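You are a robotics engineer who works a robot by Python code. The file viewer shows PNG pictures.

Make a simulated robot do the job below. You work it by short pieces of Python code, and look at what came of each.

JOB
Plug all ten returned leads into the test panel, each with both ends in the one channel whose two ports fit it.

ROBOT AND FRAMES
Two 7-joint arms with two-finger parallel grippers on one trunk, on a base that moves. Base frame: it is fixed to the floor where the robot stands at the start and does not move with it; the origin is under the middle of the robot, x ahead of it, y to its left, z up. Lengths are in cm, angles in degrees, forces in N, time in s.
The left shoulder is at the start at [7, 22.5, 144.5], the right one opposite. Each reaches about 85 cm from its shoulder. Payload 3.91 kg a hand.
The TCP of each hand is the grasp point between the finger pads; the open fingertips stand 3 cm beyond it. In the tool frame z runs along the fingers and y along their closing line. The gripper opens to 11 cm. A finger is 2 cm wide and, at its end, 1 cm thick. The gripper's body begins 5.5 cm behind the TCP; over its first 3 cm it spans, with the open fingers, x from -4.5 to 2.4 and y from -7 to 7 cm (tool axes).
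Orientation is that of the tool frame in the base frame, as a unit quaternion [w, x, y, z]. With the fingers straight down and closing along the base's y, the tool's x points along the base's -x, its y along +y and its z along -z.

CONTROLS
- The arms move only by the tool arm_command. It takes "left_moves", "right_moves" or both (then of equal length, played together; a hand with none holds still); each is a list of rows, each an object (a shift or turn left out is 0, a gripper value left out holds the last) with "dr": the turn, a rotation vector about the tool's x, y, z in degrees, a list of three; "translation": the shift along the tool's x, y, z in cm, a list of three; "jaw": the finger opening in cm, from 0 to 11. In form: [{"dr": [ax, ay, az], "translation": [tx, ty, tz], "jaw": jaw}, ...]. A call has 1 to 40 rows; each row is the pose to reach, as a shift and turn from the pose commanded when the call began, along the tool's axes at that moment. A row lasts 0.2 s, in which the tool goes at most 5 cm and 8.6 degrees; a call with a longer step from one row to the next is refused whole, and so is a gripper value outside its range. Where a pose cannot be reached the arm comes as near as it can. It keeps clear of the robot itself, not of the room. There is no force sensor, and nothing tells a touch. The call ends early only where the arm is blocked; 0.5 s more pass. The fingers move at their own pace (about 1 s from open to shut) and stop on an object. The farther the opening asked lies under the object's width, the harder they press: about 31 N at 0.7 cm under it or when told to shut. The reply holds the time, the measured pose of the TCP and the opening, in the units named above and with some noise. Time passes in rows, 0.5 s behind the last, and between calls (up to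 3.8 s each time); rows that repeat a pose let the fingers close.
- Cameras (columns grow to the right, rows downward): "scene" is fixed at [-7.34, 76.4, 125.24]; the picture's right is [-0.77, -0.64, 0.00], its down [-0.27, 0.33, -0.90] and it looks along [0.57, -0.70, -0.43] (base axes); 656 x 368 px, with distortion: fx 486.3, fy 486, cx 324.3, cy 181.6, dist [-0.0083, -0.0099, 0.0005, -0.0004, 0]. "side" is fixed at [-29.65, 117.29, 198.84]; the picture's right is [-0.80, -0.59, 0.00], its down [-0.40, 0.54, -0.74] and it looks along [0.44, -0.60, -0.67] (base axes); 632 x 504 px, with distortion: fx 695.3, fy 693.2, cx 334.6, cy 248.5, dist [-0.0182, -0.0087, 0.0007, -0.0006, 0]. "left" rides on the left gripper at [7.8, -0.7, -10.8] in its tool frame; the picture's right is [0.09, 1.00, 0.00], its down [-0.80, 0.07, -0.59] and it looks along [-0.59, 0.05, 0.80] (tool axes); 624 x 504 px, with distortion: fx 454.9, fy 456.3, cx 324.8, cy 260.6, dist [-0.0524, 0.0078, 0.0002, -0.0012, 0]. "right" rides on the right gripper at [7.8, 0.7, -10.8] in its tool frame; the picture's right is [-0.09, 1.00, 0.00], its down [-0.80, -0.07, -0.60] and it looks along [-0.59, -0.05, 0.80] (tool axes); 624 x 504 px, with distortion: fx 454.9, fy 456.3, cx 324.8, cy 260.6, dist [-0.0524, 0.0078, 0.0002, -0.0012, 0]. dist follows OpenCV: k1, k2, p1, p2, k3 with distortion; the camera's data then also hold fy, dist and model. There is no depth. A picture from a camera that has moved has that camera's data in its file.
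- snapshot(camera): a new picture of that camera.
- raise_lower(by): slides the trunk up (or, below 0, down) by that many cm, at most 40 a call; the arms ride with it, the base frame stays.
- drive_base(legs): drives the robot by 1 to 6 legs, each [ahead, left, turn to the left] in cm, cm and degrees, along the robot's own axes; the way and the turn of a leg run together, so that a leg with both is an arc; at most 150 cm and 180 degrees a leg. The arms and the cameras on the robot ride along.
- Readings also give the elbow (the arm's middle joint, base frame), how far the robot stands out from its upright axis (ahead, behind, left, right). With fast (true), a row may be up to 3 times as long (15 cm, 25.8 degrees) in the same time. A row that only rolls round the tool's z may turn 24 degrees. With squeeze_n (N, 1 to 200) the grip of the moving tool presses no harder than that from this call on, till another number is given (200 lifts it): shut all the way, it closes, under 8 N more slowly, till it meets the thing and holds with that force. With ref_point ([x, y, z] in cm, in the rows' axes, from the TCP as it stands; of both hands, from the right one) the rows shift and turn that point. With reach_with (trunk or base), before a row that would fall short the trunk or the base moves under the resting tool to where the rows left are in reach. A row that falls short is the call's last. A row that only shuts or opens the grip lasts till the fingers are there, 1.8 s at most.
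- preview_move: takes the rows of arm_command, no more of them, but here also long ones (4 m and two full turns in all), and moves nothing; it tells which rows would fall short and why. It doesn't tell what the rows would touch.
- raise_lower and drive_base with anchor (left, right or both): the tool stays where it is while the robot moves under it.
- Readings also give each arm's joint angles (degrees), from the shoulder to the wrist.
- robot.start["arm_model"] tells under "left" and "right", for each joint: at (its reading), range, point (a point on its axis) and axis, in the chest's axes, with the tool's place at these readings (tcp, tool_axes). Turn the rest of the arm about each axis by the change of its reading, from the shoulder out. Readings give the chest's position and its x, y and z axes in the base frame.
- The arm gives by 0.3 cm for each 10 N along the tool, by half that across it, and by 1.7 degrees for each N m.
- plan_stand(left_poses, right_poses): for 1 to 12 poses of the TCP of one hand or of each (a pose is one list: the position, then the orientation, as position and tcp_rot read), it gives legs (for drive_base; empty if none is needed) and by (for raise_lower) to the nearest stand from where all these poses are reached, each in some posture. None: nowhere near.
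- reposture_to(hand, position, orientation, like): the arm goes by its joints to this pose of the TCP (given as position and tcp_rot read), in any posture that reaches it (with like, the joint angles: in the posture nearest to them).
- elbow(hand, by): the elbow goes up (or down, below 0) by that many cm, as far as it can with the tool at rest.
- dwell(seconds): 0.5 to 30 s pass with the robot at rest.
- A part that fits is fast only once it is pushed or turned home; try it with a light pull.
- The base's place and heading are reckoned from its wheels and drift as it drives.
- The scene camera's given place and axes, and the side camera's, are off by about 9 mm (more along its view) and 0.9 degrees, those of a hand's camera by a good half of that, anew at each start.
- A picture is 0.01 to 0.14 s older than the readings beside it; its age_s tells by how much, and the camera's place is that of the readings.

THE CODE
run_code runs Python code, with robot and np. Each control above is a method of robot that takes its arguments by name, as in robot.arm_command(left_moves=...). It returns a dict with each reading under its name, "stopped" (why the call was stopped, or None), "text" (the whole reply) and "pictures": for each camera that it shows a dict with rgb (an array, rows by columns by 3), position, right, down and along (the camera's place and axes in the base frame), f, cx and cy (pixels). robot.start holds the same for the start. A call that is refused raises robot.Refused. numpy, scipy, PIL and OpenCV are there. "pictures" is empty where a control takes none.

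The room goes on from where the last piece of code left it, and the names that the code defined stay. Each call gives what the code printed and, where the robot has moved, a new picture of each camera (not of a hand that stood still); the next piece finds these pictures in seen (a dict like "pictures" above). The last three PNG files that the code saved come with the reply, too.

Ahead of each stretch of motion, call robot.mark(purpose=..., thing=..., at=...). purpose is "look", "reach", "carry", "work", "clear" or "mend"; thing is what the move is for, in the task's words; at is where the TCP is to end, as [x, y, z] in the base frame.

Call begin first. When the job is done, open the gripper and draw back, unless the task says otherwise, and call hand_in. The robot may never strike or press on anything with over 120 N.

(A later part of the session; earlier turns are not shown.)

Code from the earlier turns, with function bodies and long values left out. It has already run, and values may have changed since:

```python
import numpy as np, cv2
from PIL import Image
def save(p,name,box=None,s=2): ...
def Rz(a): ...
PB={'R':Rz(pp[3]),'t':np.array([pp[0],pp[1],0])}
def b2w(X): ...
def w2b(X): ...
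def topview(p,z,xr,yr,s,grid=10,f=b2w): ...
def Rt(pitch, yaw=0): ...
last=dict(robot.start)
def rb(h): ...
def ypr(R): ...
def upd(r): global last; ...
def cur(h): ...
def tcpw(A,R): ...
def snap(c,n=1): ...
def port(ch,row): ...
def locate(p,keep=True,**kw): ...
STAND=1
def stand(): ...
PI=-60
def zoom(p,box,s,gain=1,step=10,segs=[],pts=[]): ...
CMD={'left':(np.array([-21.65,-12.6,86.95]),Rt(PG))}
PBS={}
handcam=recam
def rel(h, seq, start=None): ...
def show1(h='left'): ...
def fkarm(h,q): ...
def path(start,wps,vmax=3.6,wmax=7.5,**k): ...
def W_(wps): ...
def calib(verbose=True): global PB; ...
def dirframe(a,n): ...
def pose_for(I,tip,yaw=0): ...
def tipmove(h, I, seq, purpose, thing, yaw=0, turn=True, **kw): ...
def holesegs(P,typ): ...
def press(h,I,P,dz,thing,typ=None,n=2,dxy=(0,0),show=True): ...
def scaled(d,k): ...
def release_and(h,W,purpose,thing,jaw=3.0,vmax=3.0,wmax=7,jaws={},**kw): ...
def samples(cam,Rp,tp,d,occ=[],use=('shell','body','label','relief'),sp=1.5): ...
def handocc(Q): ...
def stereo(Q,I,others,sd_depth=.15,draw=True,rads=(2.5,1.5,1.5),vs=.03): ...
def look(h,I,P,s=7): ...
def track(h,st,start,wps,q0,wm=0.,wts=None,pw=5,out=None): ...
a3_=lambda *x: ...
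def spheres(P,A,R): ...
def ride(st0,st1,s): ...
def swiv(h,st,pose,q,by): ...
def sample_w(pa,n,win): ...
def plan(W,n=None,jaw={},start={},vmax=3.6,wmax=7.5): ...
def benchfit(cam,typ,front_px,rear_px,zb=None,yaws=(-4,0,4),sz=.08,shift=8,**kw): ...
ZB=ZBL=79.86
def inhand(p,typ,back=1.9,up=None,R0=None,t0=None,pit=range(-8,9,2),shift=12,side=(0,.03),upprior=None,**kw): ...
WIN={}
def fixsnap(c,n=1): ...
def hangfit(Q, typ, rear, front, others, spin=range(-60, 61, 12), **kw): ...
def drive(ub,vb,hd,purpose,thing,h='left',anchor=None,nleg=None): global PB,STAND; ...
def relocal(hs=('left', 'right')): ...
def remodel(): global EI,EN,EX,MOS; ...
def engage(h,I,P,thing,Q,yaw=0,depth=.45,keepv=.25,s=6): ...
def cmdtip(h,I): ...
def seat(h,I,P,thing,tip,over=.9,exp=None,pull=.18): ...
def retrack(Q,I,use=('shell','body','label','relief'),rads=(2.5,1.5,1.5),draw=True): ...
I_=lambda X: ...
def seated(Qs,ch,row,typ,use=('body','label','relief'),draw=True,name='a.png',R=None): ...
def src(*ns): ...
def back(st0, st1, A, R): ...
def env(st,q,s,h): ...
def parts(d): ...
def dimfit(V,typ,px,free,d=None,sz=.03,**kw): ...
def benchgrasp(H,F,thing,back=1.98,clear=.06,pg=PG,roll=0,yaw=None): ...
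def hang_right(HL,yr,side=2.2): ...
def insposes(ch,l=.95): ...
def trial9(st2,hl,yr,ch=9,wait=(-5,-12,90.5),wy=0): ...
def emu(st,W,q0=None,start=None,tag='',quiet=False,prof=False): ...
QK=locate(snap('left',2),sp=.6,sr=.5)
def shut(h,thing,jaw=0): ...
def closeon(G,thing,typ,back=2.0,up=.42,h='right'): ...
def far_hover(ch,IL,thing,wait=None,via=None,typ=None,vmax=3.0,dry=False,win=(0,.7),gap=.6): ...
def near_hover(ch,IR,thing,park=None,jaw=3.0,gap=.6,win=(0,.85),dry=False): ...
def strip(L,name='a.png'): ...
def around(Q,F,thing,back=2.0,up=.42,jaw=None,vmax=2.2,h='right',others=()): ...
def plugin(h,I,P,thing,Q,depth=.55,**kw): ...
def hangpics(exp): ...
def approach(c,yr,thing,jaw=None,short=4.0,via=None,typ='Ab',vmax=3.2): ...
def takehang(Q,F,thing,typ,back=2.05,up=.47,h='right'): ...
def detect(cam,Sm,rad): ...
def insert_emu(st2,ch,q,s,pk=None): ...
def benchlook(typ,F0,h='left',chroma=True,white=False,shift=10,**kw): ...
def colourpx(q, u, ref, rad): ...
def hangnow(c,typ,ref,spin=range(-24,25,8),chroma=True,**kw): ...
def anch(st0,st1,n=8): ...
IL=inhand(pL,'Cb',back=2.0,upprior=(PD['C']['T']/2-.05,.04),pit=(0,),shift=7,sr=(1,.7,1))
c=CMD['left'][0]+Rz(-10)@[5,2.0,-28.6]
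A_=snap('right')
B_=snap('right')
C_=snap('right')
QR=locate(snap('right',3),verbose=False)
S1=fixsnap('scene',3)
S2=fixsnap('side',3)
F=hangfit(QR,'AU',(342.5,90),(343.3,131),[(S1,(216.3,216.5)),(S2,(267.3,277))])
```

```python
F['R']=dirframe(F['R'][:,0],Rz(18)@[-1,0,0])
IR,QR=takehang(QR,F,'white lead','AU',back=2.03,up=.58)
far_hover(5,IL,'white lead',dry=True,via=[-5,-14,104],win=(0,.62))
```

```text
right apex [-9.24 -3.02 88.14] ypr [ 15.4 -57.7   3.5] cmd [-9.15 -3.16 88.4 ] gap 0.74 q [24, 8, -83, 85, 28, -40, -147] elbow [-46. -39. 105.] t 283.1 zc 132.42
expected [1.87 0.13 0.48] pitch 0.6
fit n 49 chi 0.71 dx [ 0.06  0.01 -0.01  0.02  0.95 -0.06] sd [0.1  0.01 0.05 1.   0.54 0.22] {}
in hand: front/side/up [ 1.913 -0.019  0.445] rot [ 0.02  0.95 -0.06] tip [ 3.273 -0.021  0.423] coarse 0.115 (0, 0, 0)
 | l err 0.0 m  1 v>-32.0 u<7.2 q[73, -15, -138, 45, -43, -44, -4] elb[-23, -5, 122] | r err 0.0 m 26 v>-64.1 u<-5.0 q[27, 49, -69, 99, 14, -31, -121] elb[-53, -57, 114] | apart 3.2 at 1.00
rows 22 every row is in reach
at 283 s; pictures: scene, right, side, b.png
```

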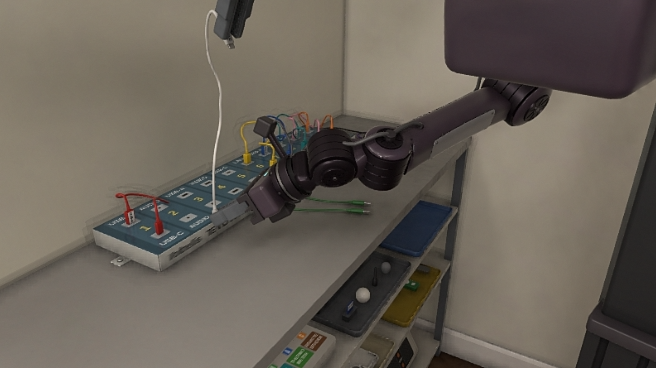

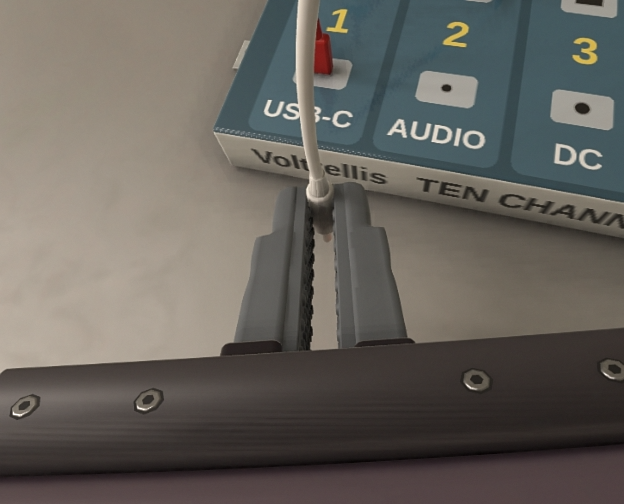

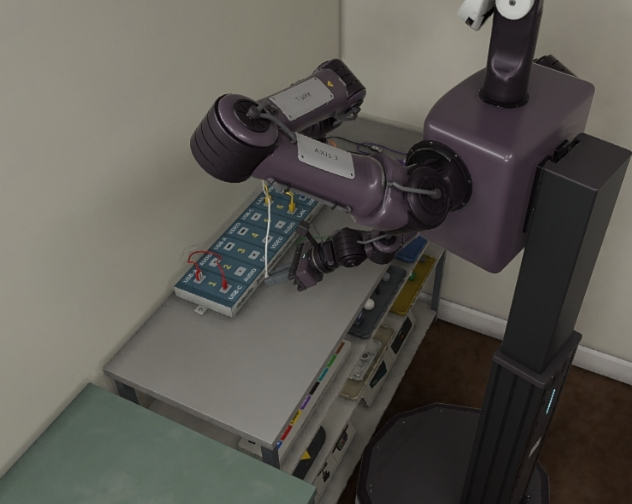

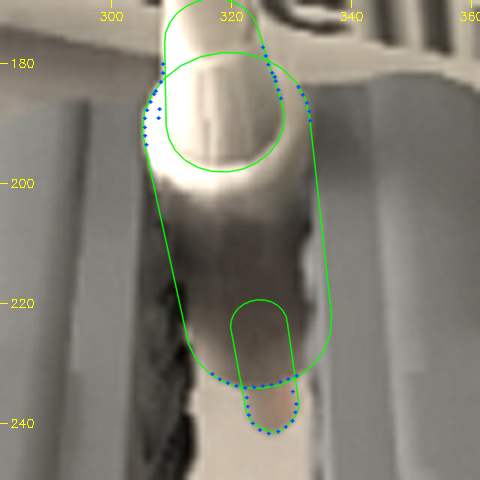

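```python
def slack(W,vmax=3.0):
    pa={h:path(CMD[h],W_(W[h]),vmax,7.5) for h in W}; S={h:np.array([s[0] for s in sample_w(pa[h],24,WIN.get(h,(0,1)))[:24]]) for h in W}
    return np.linalg.norm(S['left']-S['right'],axis=1).round(0)
hv=pose_for(IL,port(5,1)+[-.35,0,.7]); wt=([-5,-39.6,90.5],Rt(PI)); b0,S0=CMD['right']
WIN.clear(); WIN.update(right=(0,.7)); d=slack({'left':[([-5,-15,104],Rt(-54,-3)),(hv[0]+[-1.5,0,4],hv[1]),hv],'right':[((b0+wt[0])/2+[-2,-2,1.5],Rt(PI,7)),wt]}); WIN.clear(); print(d)
if d.max()<=29.5: P,QL=far_hover(5,IL,'white lead',via=[-5,-15,104],win=(0,.7),gap=.7)
```

```text
[28. 26. 25. 23. 22. 20. 19. 19. 18. 18. 18. 18. 18. 19. 19. 19. 19. 18. 17. 17. 18. 18. 19. 19.]
 | l err 0.0 m  1 v>-32.1 u<7.2 q[73, -15, -138, 45, -44, -44, -4] elb[-23, -5, 123] | r err 0.0 m 26 v>-64.1 u<-5.0 q[27, 49, -69, 99, 14, -31, -121] elb[-53, -57, 114] | apart 3.2 at 1.00
left apex [  7.28 -25.52  86.3 ] ypr [ -1.4 -59.1   2. ] cmd [  7.14 -25.61  86.51] gap 1.06 q [70, -7, -126, 49, -38, -53, -19] elbow [-22.  -2. 121.] t 288.3 zc 132.38
right apex [ -4.92 -39.64  90.58] ypr [ -0.1 -60.3   0.5] cmd [ -5.  -39.6  90.5] gap 0.78 q [24, 49, -64, 100, 13, -30, -124] elbow [-54. -56. 114.] t 288.3 zc 132.38
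pnp left n 86+325/412 rms 0.20 dx [-0.1  -0.04 -0.   -0.07 -0.03 -0.11] sd [0.03 0.01 0.02]
tip-port [-0.329  0.121  0.468] tilt [0.33 0.15 0.05]
at 288 s; pictures: scene, right, left, side, a.png
```

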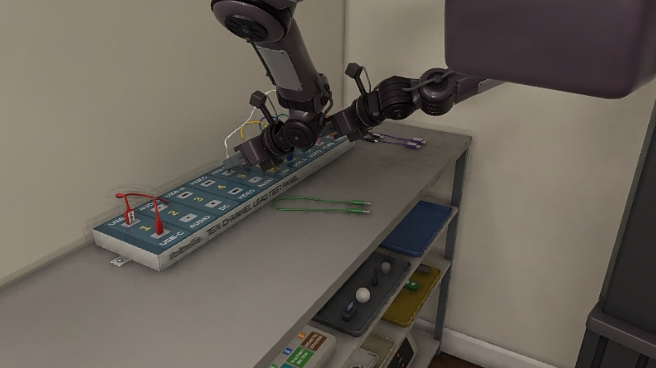

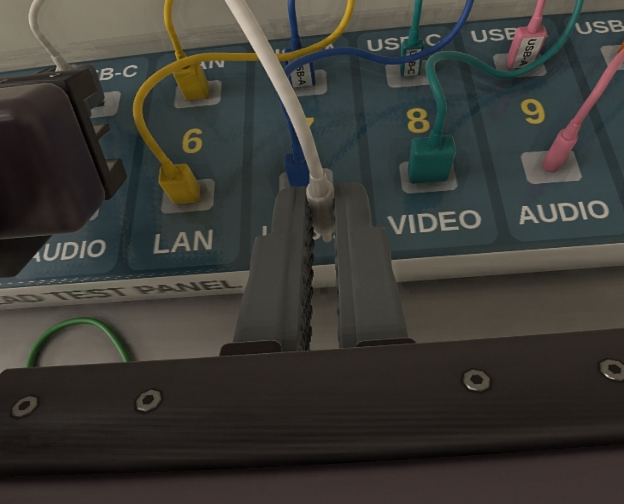

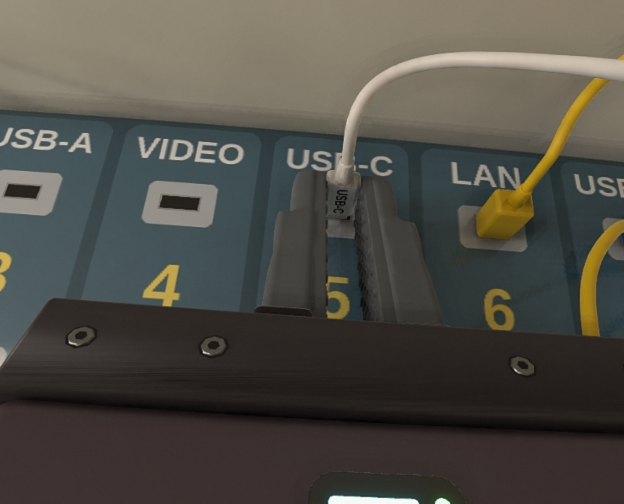

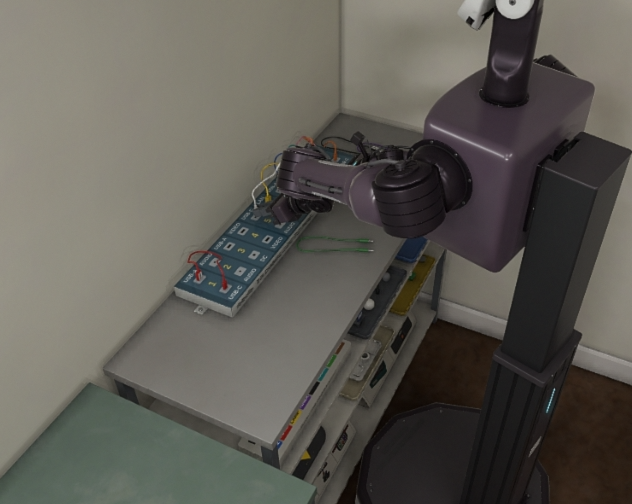

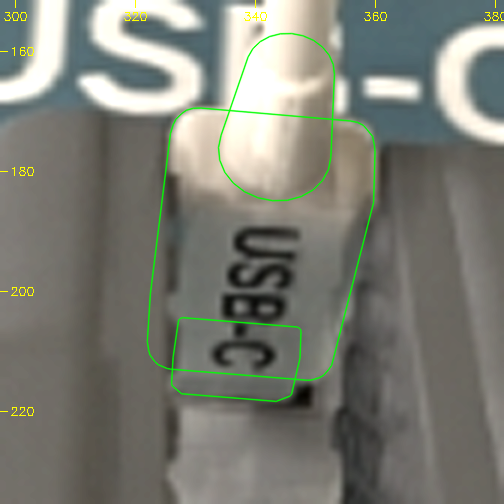

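```python
def plugin(h,I,P,thing,Q,depth=.55,lim=-.12,**kw):
    Q,tip=engage(h,I,P,thing,Q,depth=depth,keepv=.1); d=tip-P; Image.open('a.png').save('b.png')
    if d[2]>lim or np.abs(d[:2]).max()>.12: print('CHECK FIRST'); return Q,tip,False
    return seat(h,I,P,thing,tip,**kw)
QL,tip,ok=plugin('left',IL,P,'white lead',QL,depth=.52)
```

```text
pnp left n 76+307/384 rms 0.22 dx [-0.02 -0.04  0.07 -0.05  0.    0.  ] sd [0.02 0.02 0.02]
tip-port [-0.129 -0.032 -0.119] tilt [ 0.3  -0.23  0.07]
commanded tip [ 0.    0.01 -0.52] short by [-0.13 -0.04  0.4 ] gap 1.06 t 289.8
CHECK FIRST
at 290 s; pictures: scene, left, side, a.png, b.png
```

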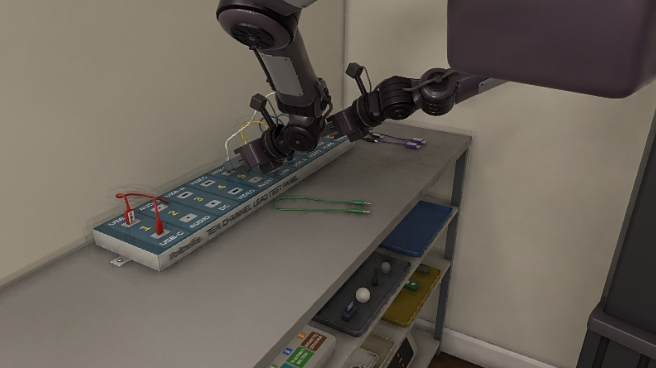

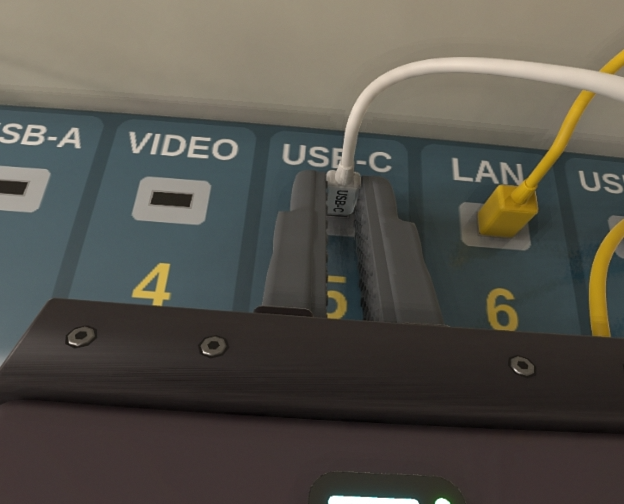

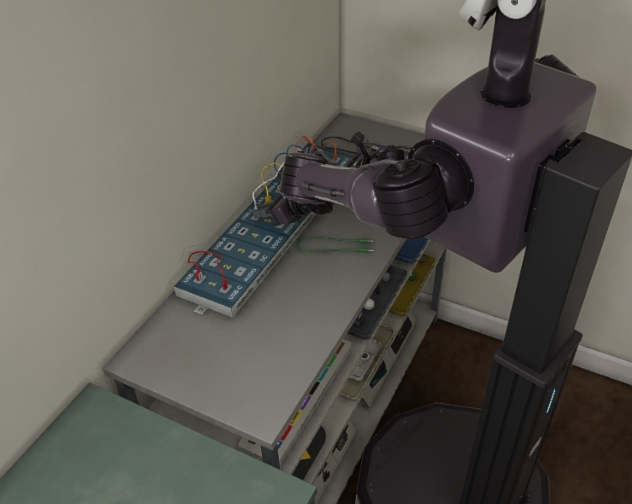

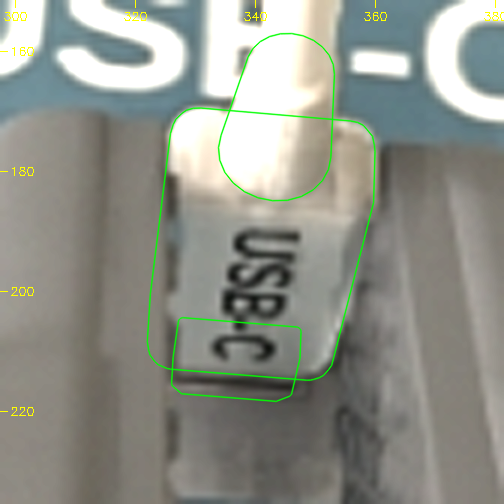

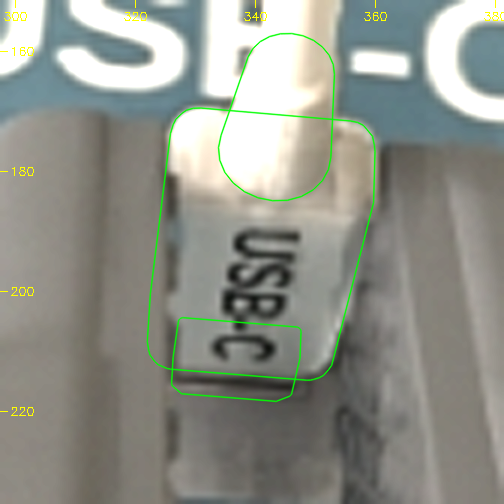

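```python
def seat(h,I,P,thing,tip,over=.9,exp=None,pull=.18):
    exp=-(I['d']['l']-.1) if exp is None else exp; ct=cmdtip(h,I)-P; e=(tip-P)[:2]
    dz=ct[2]-(exp-over); n=max(3,int(dz/.25)); dxy=np.array([-.9*e[0]*(abs(e[0])>.09),-.6*e[1]*(abs(e[1])>.04)])
    robot.mark(purpose='work',thing=thing,at=tcpw(CMD[h][0]+np.r_[dxy,-dz],CMD[h][1]))
    rel(h,[(np.r_[dxy*min(1,(k+1)/2),-dz*(k+1)/n],None) for k in range(n)]); Q,tip=look(h,I,P,6); z1=(tip-P)[2]
    if z1>exp+.12: print('NOT HOME'); return Q,tip,False
    ct=cmdtip(h,I); Q,tip=press(h,I,P,(ct-tip)[2]-pull,thing,n=3,dxy=(tip-ct)[:2]*.7)
    ok=abs((tip-P)[2]-z1)<.06; print('HOLDS' if ok else 'CAME UP','body front above panel %.2f'%((tip-P)[2]+I['d']['l'])); return Q,tip,ok
QL,tip,ok=seat('left',IL,P,'white lead',tip)
```

```text
pnp left n 76+293/370 rms 0.23 dx [ 0.04 -0.06  0.02  0.01 -0.01 -0.13] sd [0.02 0.01 0.02]
tip-port [ 0.06  -0.016 -0.595] tilt [ 0.28 -1.09  0.27]
commanded tip [ 0.12  0.01 -1.52] short by [-0.06 -0.03  0.93] gap 1.06 t 290.9
pnp left n 76+293/370 rms 0.23 dx [-0.04 -0.09  0.01 -0.07 -0.05 -0.12] sd [0.02 0.01 0.02]
tip-port [ 0.065 -0.014 -0.589] tilt [0.43 0.35 0.09]
commanded tip [ 0.08 -0.01 -0.41] short by [-0.01 -0.01 -0.17] gap 1.06 t 291.7
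HOLDS body front above panel 0.13
at 292 s; pictures: scene, left, side, a.png
```

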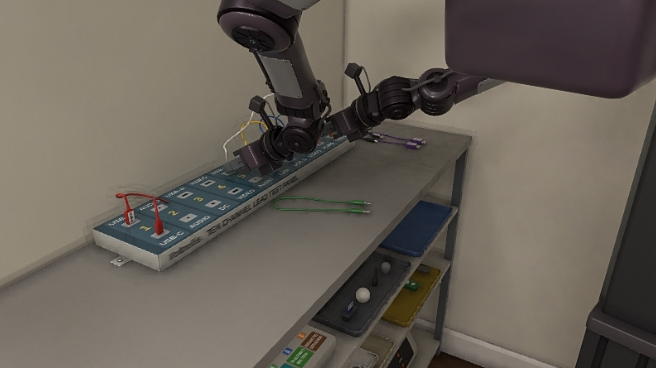

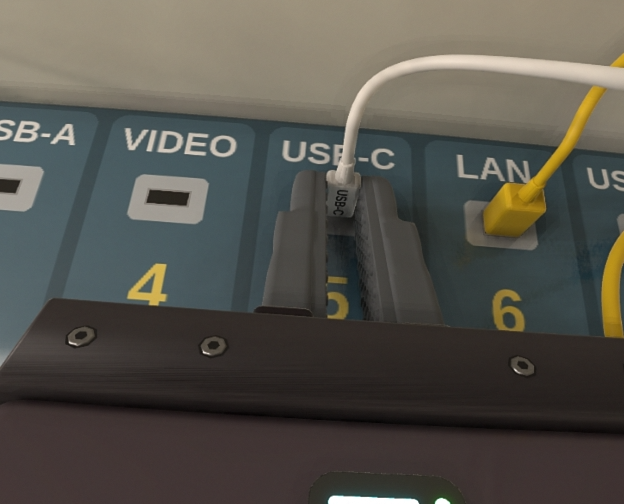

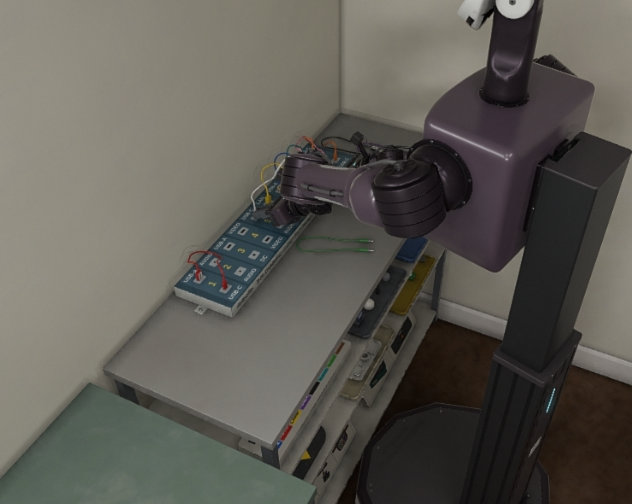

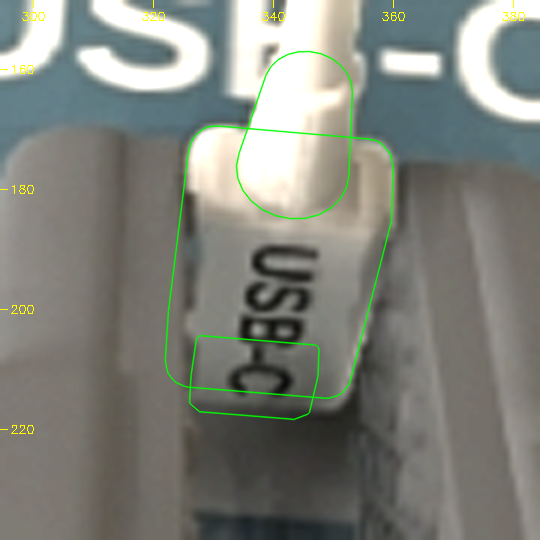

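```python
def anch2(st0,st1,q,s,hs,n=12):
    q=dict(q); s=dict(s); s0=dict(s); out=[]
    for k in range(1,n+1):
        st_=np.array(st0)+(np.array(st1)-st0)*k/n; r_=ride(st0,st_,s0); row=[]; Sp=[]
        for h in('left','right'):
            if h in hs: O=[]; q[h],P_=track(h,st_,s0[h],[s0[h]],q[h],.1,pw=15,out=O); e,m=O[-1][2],O[-1][3]
            else: s[h]=r_[h]; e,m=0,99; P_=fkarm(h,q[h])[2]@Rz(st_[2]).T+[st_[0],st_[1],st_[3]]
            C,r=spheres(P_,*s[h]); Sp.append((C,r)); row+=[e,m,(C[:,1]-r).min(),(C[:,0]+r).max()]
        (C1,r1),(C2,r2)=Sp; out.append(row+[(np.linalg.norm(C1[:,None]-C2[None],axis=2)-r1[:,None]-r2[None]).min()])
    o=np.array(out); print('  drive L v>%.1f u<%.1f | R err %.1f m %.0f v>%.1f q%s | apart %.1f'%(o[:,2].min(),o[:,3].max(),o[:,4].max(),o[:,5].min(),o[:,6].min(),q['right'].round().astype(int).tolist(),o[:,8].min())); return q,s
st=stand(); v=-25.6; far,near=insposes(5); a0=CMD['left'][0]; SK=(-59,-46,-59,132.4)
Lp=back(st,SK,[-8,-68,98],Rt(-15,0)); print(Lp[0],ypr(Lp[1]))
WIN.clear(); WIN.update(left=(0,1),right=(.35,1)); q,s=emu(st,{'left':[(a0+[-3,.4,1.2],Rt(PI)),([-2,v+9,92],Rt(-48,0)),Lp],'right':[near]},tag='near'); WIN.clear()
for tk in ([-20,-45,92,16],[-18,-42,92,16],[-18,-42,92,5]):
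    q1,s1=emu(st,{'right':[(np.array(near[0])+[-3,0,1.2],Rt(PI)),(tk[:3],Rt(PI,tk[3]))]},q,s,'clear')
    q2,s2=anch2(st,SK,q1,s1,('right',)); gb=np.array([-5.4,-71.7,79.92])
    q3,s3=emu(SK,{'left':[(gb+[.6,0,3.3],Rt(30,4)),(gb,Rt(30,4))]},q2,s2,'  black')
```

```text
[-6.764  9.79  97.772] [ 44.784 -15.     -0.   ]
near | l err 0.4 m  0 v>-31.5 u<7.1 q[96, 58, -109, 111, -81, -16, 22] elb[-24, 29, 133] | r err 0.0 m 39 v>-63.5 u<0.4 q[28, 20, -73, 77, 24, -34, -133] elb[-46, -46, 107] | apart 2.7 at 0.00
clear | r err 0.0 m 27 v>-70.1 u<-0.1 q[20, 81, -76, 115, 20, -5, -120] elb[-62, -63, 126] | apart 25.2 at 0.05
  drive L v>-74.2 u<3.0 | R err 0.0 m 21 v>-79.8 q[25, 0, -101, 92, 11, -35, -151] | apart 12.5
  black | l err 0.0 m  5 v>-78.4 u<11.9 q[70, 31, -121, 34, -60, 51, -17] elb[-12, -54, 122] | apart 13.7 at 1.00
clear | r err 0.0 m 28 v>-69.7 u<-0.1 q[21, 76, -75, 115, 17, -10, -122] elb[-61, -63, 124] | apart 25.2 at 0.05
  drive L v>-74.2 u<3.0 | R err 0.0 m 16 v>-77.6 q[25, -7, -104, 85, 12, -36, -150] | apart 10.8
  black | l err 0.0 m  5 v>-78.4 u<11.9 q[70, 31, -121, 34, -60, 51, -17] elb[-12, -54, 122] | apart 12.9 at 1.00
clear | r err 0.0 m 26 v>-69.0 u<-0.1 q[18, 72, -76, 118, 27, -23, -124] elb[-61, -62, 122] | apart 25.2 at 0.05
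  drive L v>-74.2 u<3.0 | R err 0.0 m 11 v>-74.9 q[22, -12, -110, 82, 30, -42, -152] | apart 11.7
  black | l err 0.0 m  5 v>-78.4 u<11.9 q[70, 31, -121, 34, -60, 51, -17] elb[-12, -54, 122] | apart 13.5 at 1.00
at 292 s; pictures: none, as the robot has not moved
```

```python
Image.fromarray(np.clip(topview(QK,ZBL,(-12,20),(-92,-56),28,grid=2,f=lambda X:X)*1.3,0,255).astype(np.uint8)).save('a.png'); print(QK['position'])
for pg,y in ((30,4),(27,8),(30,10)):
    O=[]; track('left',SK,s2['left'],[(gb+[0,0,3.3],Rt(pg,y)),(gb,Rt(pg,y))],q2['left'],.1,pw=15,out=O); C,r=spheres(O[-1][1],*O[-1][4:6]); print(pg,y,(C[:,0]+r).round(1)[3:10],(C[10:,0]).max().round(1),C[6:9].round(1).tolist(),O[-1][0].round())
```

```text
[-20.776 -71.966 131.631]
30 4 [-4.6 -1.5  2.8  7.9  9.7  6.2  5. ] 11.3 [[2.4, -72.8, 106.3], [4.7, -71.0, 99.5], [2.0, -71.2, 94.7]] [  70.   31. -121.   34.  -59.   51.  -17.]
27 8 [-3.  -0.5  3.1  7.5  8.6  5.4  4.3] 10.8 [[2.0, -71.5, 107.2], [3.6, -70.4, 100.0], [1.2, -70.8, 95.1]] [  71.   37. -116.   44.  -57.   41.  -10.]
30 10 [-3.4 -0.6  3.4  8.3  9.6  6.1  4.9] 11.4 [[2.8, -71.2, 106.6], [4.6, -69.9, 99.5], [1.9, -70.4, 94.7]] [  70.   36. -117.   40.  -57.   46.  -10.]
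at 292 s; pictures: a.png
```

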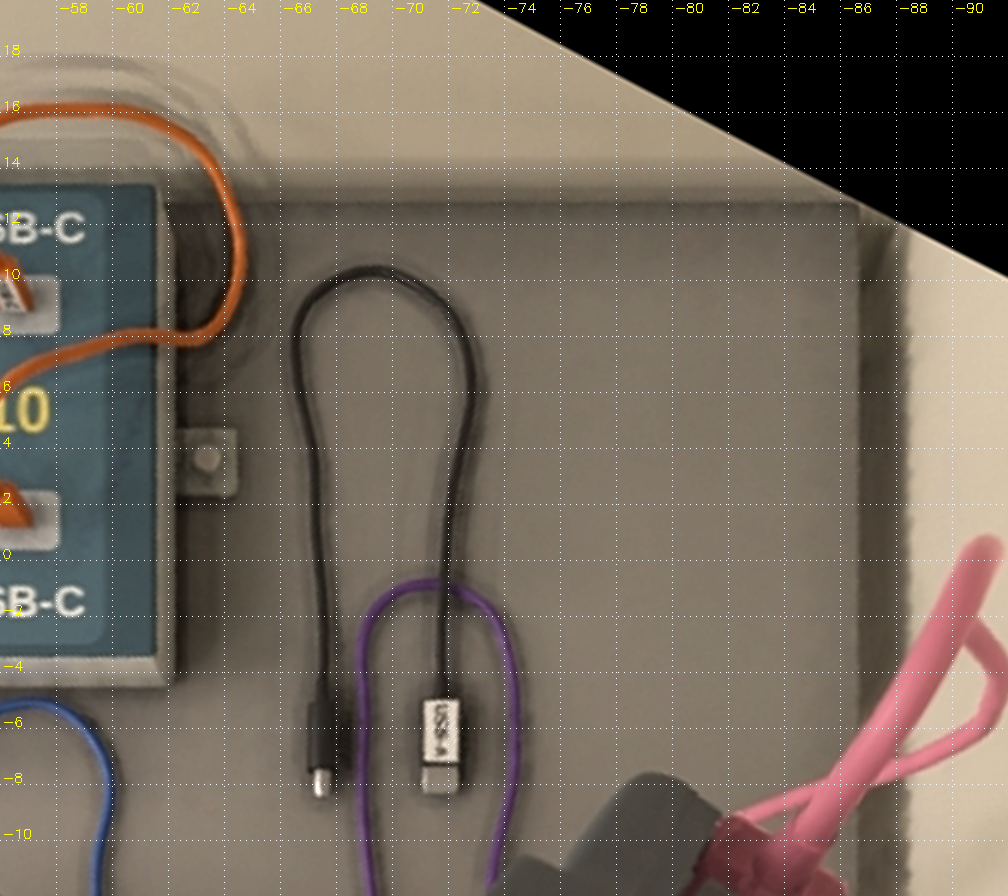

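```python
pk=[([-2,v+9,92],Rt(-48,0)),([-7,8,97.5],Rt(-15,25))]
near_hover(5,IR,'white lead',park=pk,win=(0,1),dry=True)
P,QR=near_hover(5,IR,'white lead',park=pk,win=(0,1),gap=.7)
Fs=seated([QR],5,1,'Cb',use=('body','relief'),name='c.png')
```

```text
| r err 0.0 m 37 v>-63.5 u<0.2 q[29, 22, -72, 81, 22, -37, -133] elb[-46, -47, 108] | l err 0.0 m  1 v>-31.5 u<7.1 q[86, 62, -98, 114, -81, -21, 1] elb[-25, 31, 131] | apart 2.5 at 0.00
 | r err 0.0 m 38 v>-63.5 u<0.2 q[29, 22, -72, 82, 22, -38, -133] elb[-46, -47, 108] | l err 0.0 m  1 v>-31.5 u<7.1 q[86, 62, -98, 114, -81, -21, 1] elb[-25, 31, 131] | apart 2.5 at 0.00
right apex [  0.33 -25.58  87.17] ypr [ -0.  -59.2   0.3] cmd [  0.18 -25.62  87.17] gap 0.78 q [28, 22, -72, 82, 22, -37, -134] elbow [-47. -47. 108.] t 296.5 zc 132.65
left apex [-6.95  7.98 97.75] ypr [ 25.1 -15.1  -0.1] cmd [-7.   8.  97.5] gap 2.97 q [97, 61, -111, 116, -76, -19, 4] elbow [-25.  30. 134.] t 296.5 zc 132.65
pnp right n 241+559/810 rms 0.22 dx [-0.01  0.03 -0.02 -0.    0.04 -0.06] sd [0.01 0.01 0.01]
tip-port [-0.146  0.099  0.703] tilt [ 0.23 -0.13  0.14]
seated 5 1 Cb front [-0.001  0.024  0.132] sd 0.028 tilt [ 0.3  0.1 -0.1]
at 297 s; pictures: scene, right, left, side, a.png, c.png
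```

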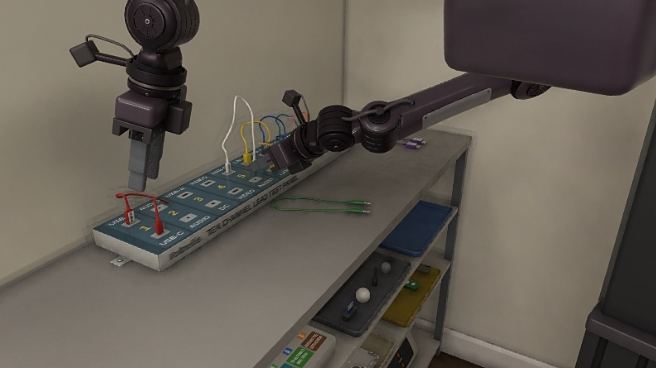

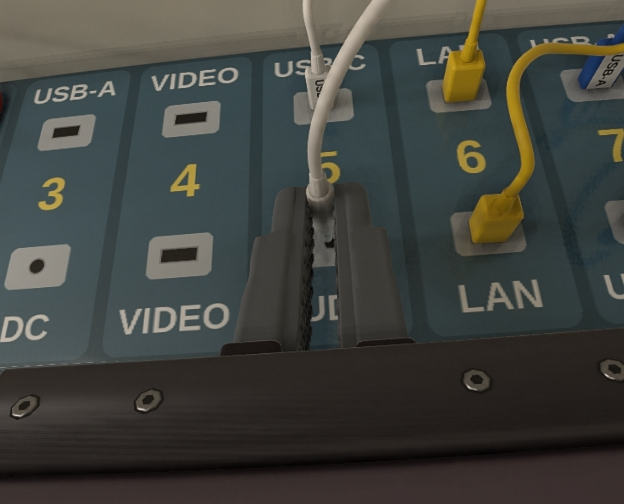

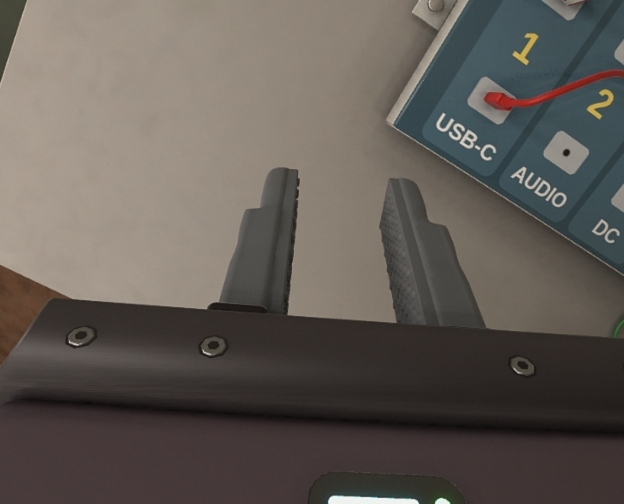

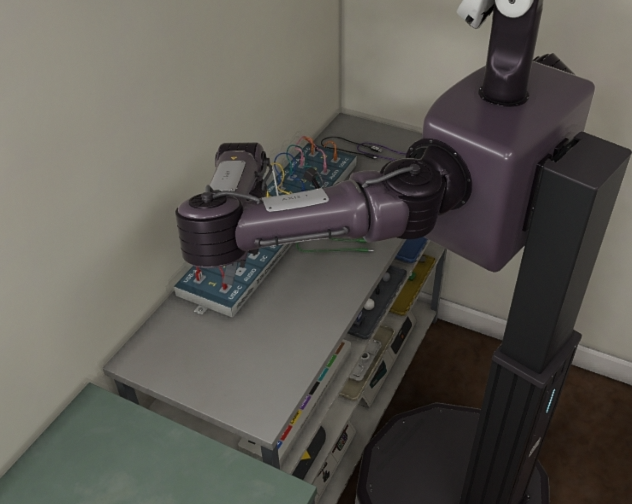

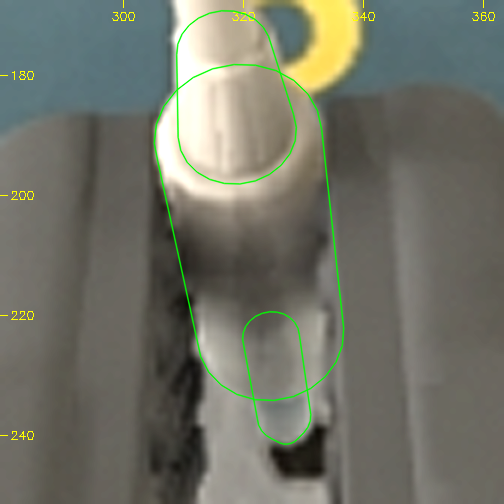

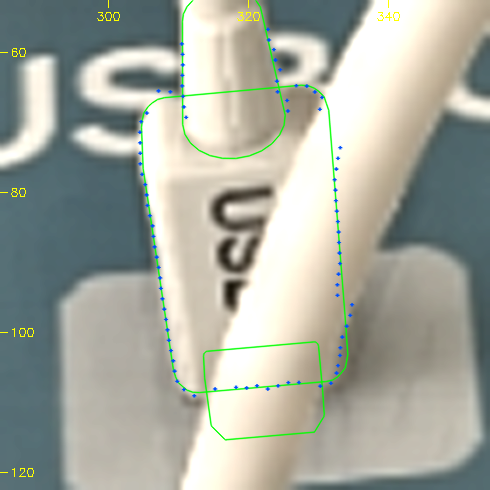

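```python
QR,tip,ok=plugin('right',IR,P,'white lead',QR,depth=.6,lim=-.17)
```

```text
pnp right n 221+523/758 rms 0.22 dx [-0.02 -0.    0.01 -0.01 -0.01 -0.03] sd [0.01 0.01 0.01]
tip-port [ 0.033  0.026 -0.386] tilt [ 0.27 -0.58  0.07]
commanded tip [ 0.    0.01 -0.6 ] short by [0.03 0.02 0.21] gap 0.78 t 298.0
pnp right n 205+574/788 rms 0.23 dx [-0.06 -0.08 -0.02 -0.03 -0.06 -0.09] sd [0.01 0.01 0.01]
tip-port [ 0.055  0.034 -1.415] tilt [ 0.38 -1.14  0.  ]
commanded tip [ 0.    0.01 -2.16] short by [0.05 0.02 0.75] gap 0.78 t 299.6
pnp right n 204+563/777 rms 0.22 dx [-0.1  -0.    0.01  0.02 -0.09 -0.02] sd [0.01 0.01 0.01]
tip-port [ 0.041  0.032 -1.415] tilt [ 0.22 -0.14  0.15]
commanded tip [ 0.04  0.03 -1.23] short by [ 0.    0.   -0.18] gap 0.78 t 300.5
HOLDS body front above panel -0.05
at 301 s; pictures: scene, right, side, b.png, a.png
```

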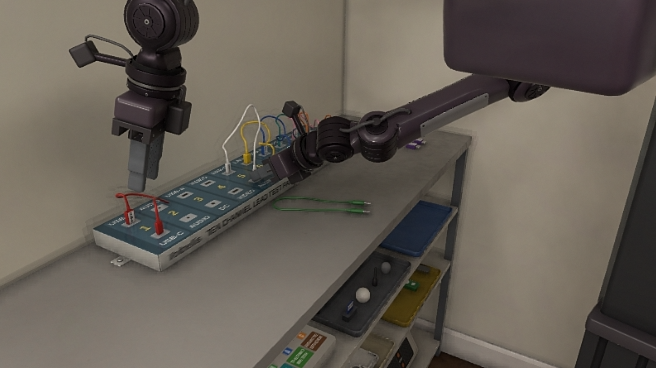

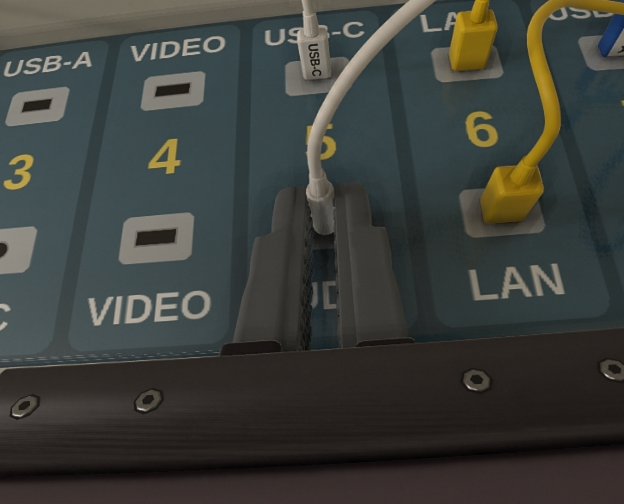

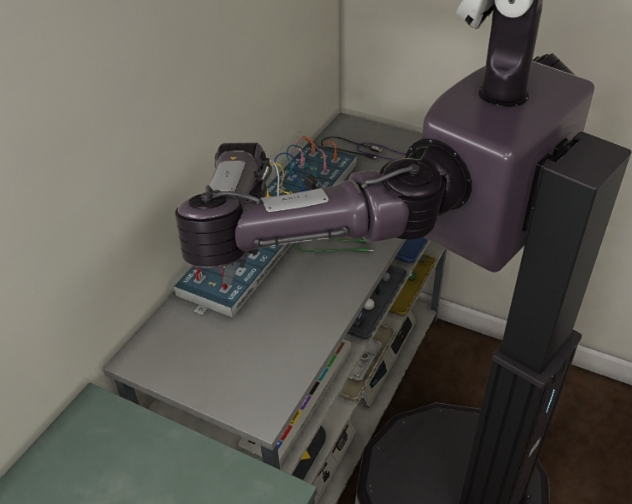

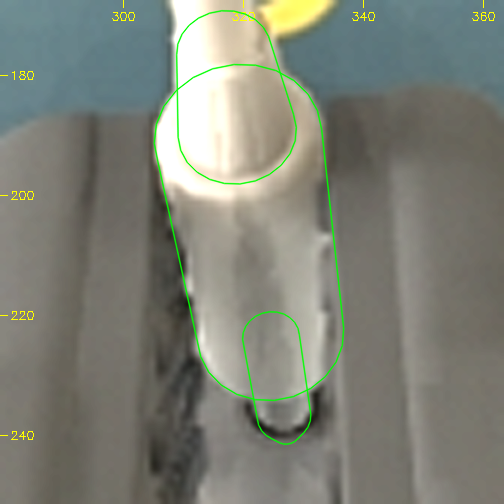

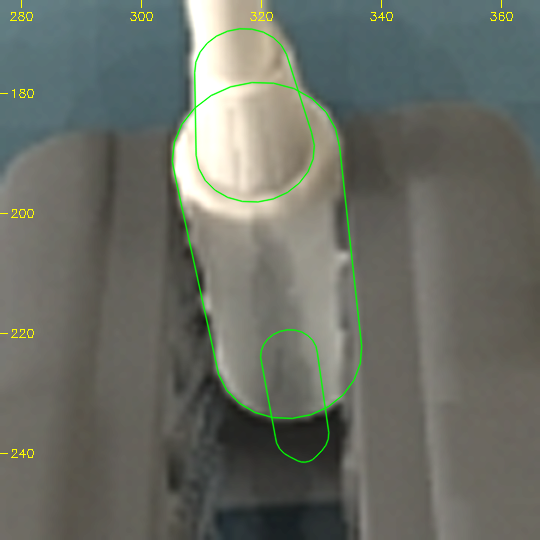

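```python
b0=CMD['right'][0]
W={'right':[(b0+[-3,0,1.2],Rt(PI)),([-19,-42.5,92],Rt(PI,14))]}; q1,s1=emu(stand(),W); q2,s2=anch2(stand(),SK,q1,s1,('right',)); print(s2['left'][0])
release_and('right',W,'clear','white lead',jaw=2.8,vmax=3.4)
q1={h:last[h+'_joint angles'] for h in CMD}; q2,s2=anch2(stand(),SK,q1,dict(CMD),('right',))
```

```text
| r err 0.0 m 27 v>-69.4 u<0.0 q[19, 77, -76, 116, 21, -11, -122] elb[-61, -62, 125] | apart 23.4 at 0.10
  drive L v>-74.3 u<1.7 | R err 0.0 m 17 v>-77.7 q[24, -6, -105, 88, 16, -37, -151] | apart 10.7
[ -9.801 -69.187  97.318]
right apex [-19.11 -42.49  92.  ] ypr [ 13.7 -59.8   0.1] cmd [-19.  -42.5  92. ] gap 2.77 q [18, 77, -74, 116, 21, -11, -123] elbow [-62. -62. 125.] t 304.3 zc 132.77
  drive L v>-74.4 u<1.9 | R err 0.0 m 18 v>-77.5 q[23, -5, -104, 88, 16, -37, -152] | apart 10.9
at 304 s; pictures: scene, right, side
```

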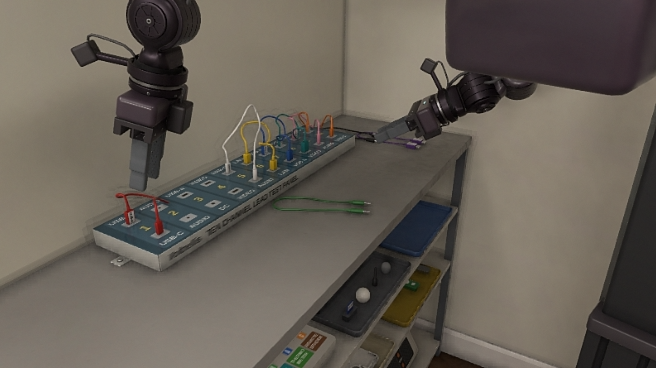

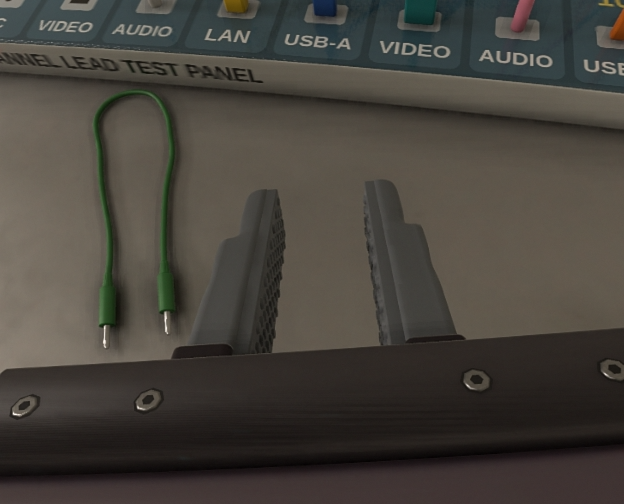

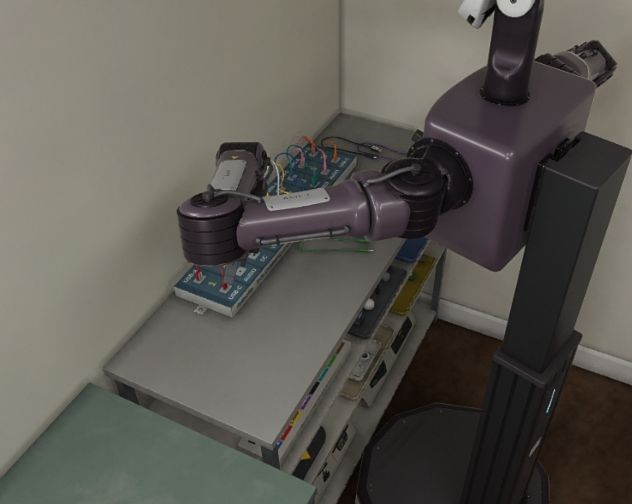

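```python
QGn=locate(snap('right',3),verbose=False)
def drive(ub,vb,hd,purpose,thing,h='left',anchor=None,nleg=None):
    global STAND,PB
    x,y,th=last['robot x, y, heading']; yawB=np.degrees(np.arctan2(PB['R'][1,0],PB['R'][0,0]))
    c0=np.array(last['chest position']); c0=(c0-Rz(th)@[.5,0,0])*.7+np.array([x,y,0])*.3; c0[2]=0; p0=w2b(c0); h0=th-yawB
    dth=hd-h0; Dw=np.array([ub-p0[0],vb-p0[1],0]); n=nleg or 1
    while not nleg and np.linalg.norm(Dw)/n/2*np.tan(np.radians(abs(dth)/n/4))>.8: n+=1
    legs=[]
    for k in range(n):
        a=np.radians(dth/n); l=Rz(-(h0+dth*k/n)-dth/n/2)@Dw/n*(1 if abs(a)<1e-3 else (a/2)/np.sin(a/2)); legs.append([float(l[0]),float(l[1]),float(dth/n)])
    t,R=rb(h); at=t if anchor in(h,'both') else np.array([ub,vb,0])+Rz(dth)@(t-[p0[0],p0[1],0])
    robot.mark(purpose=purpose,thing=thing,at=b2w(at).round(1).tolist())
    r=upd(robot.drive_base(legs=legs,**({'anchor':anchor} if anchor else {})))
    print([l for l in r['text'].split('\n') if not l.startswith(('left','right','chest','t:','trunk','robot x'))])
    if r['stopped']: print('STOPPED',r['text'])
    STAND+=1; PB={'R':PB['R'].copy(),'t':PB['t'].copy()}; PBS[STAND]=PB
    for k in('left','right'): CMD[k]=cur(k)
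    print('legs',np.round(legs,1).tolist(),'stand',np.round(stand(),1),'t',last['t']); return r
drive(-59.2,-34,-44,'reach','black lead',anchor='right'); show1('left'); show1('right')
q1={h:last[h+'_joint angles'] for h in CMD}; q2,s2=anch2(stand(),SK,q1,dict(CMD),('right',))
```

```text
['stands out: [49.8, 26.5, 55.4, 35.1]']
legs [[4.2, -11.1, -14.9], [6.9, -9.6, -14.9]] stand [-59.2 -34.5 -44.4 132.6] t 310.1
left apex [ -5.46 -44.58  97.65] ypr [ -5.  -15.1  -0.3] cmd [ -5.46 -44.58  97.65] gap 2.97 q [97, 61, -111, 116, -76, -19, 4] elbow [-10. -17. 134.] t 310.1 zc 132.69
right apex [-19.25 -42.59  92.08] ypr [ 14.4 -59.9  -0.3] cmd [-19.25 -42.59  92.08] gap 2.77 q [24, 18, -88, 102, 13, -35, -151] elbow [-67. -69. 106.] t 310.1 zc 132.69
  drive L v>-74.3 u<0.6 | R err 0.0 m 17 v>-78.8 q[27, -6, -107, 88, 16, -38, -148] | apart 10.8
at 310 s; pictures: scene, left, side
```

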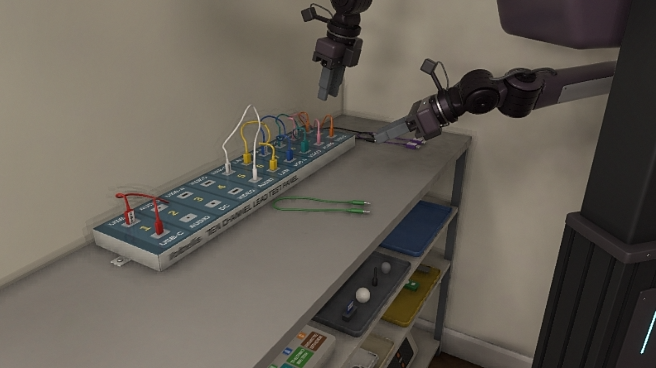

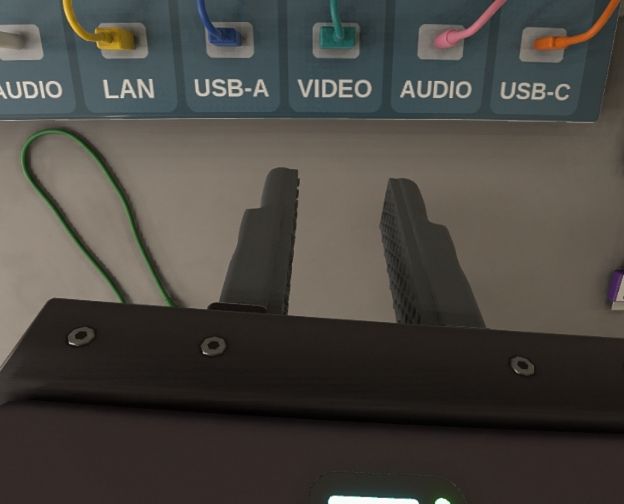

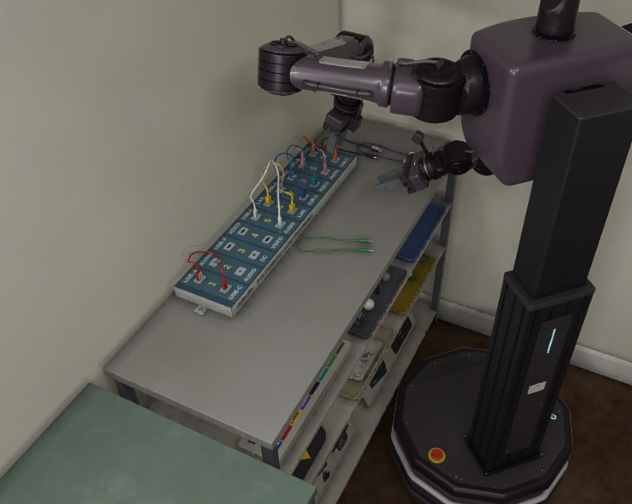

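```python
QL=locate(snap('left',2),sp=1.,sr=.7); calib(); QAll=QL
drive(-59,-46,-59,'reach','black lead',anchor='right'); Q=relocal(); show1('left'); show1('right')
H=handcam(snap('left',3)); save(H,'a.png',None,2)
```

```text
pnp left n 184+0/184 rms 0.13 dx [ 0.04  0.14  0.05 -0.03 -0.2  -0.01] sd [0.31 0.04 0.03]
HE L [-0.01 -0.55 -0.51  0.22 -0.09 -0.27] R [ 0.13  0.03  0.1  -0.28 -0.01  0.25] finger [0.951 0.077] dz 0.11 stand [-0.02 -0.1   0.22] cost 96.6/454
['stands out: [49.7, 26.5, 55.3, 28.1]']
legs [[9.8, -7.1, -14.6]] stand [-58.6 -46.3 -59.2 132.6] t 313.3
pnp left n 47+0/47 rms 0.04 dx [ 0.03  0.23  0.1  -0.18 -0.03  0.19] sd [0.41 0.33 0.37]
pnp right n 165+0/165 rms 0.17 dx [-0.07  0.1  -0.13  0.09 -0.26  0.28] sd [0.13 0.04 0.17]
HE L [-0.01 -0.55 -0.51  0.22 -0.09 -0.27] R [ 0.12  0.03  0.1  -0.28 -0.01  0.25] finger [0.951 0.077] dz 0.11 stand [ 0.28 -0.28 -0.03] cost 98.3/466
stand [-58.6 -46.4 -59.  132.6]
left apex [ -9.2  -69.68  97.54] ypr [-19.5 -15.1  -0.3] cmd [ -9.2  -69.68  97.54] gap 2.97 q [97, 60, -111, 116, -76, -19, 4] elbow [ -6. -42. 134.] t 313.3 zc 132.72
right apex [-19.23 -42.4   92.03] ypr [ 13.8 -59.7  -0.1] cmd [-19.23 -42.4   92.03] gap 2.77 q [18, -4, -102, 88, 18, -37, -159] elbow [-66. -70. 104.] t 313.3 zc 132.72
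at 313 s; pictures: scene, left, side, a.png
```

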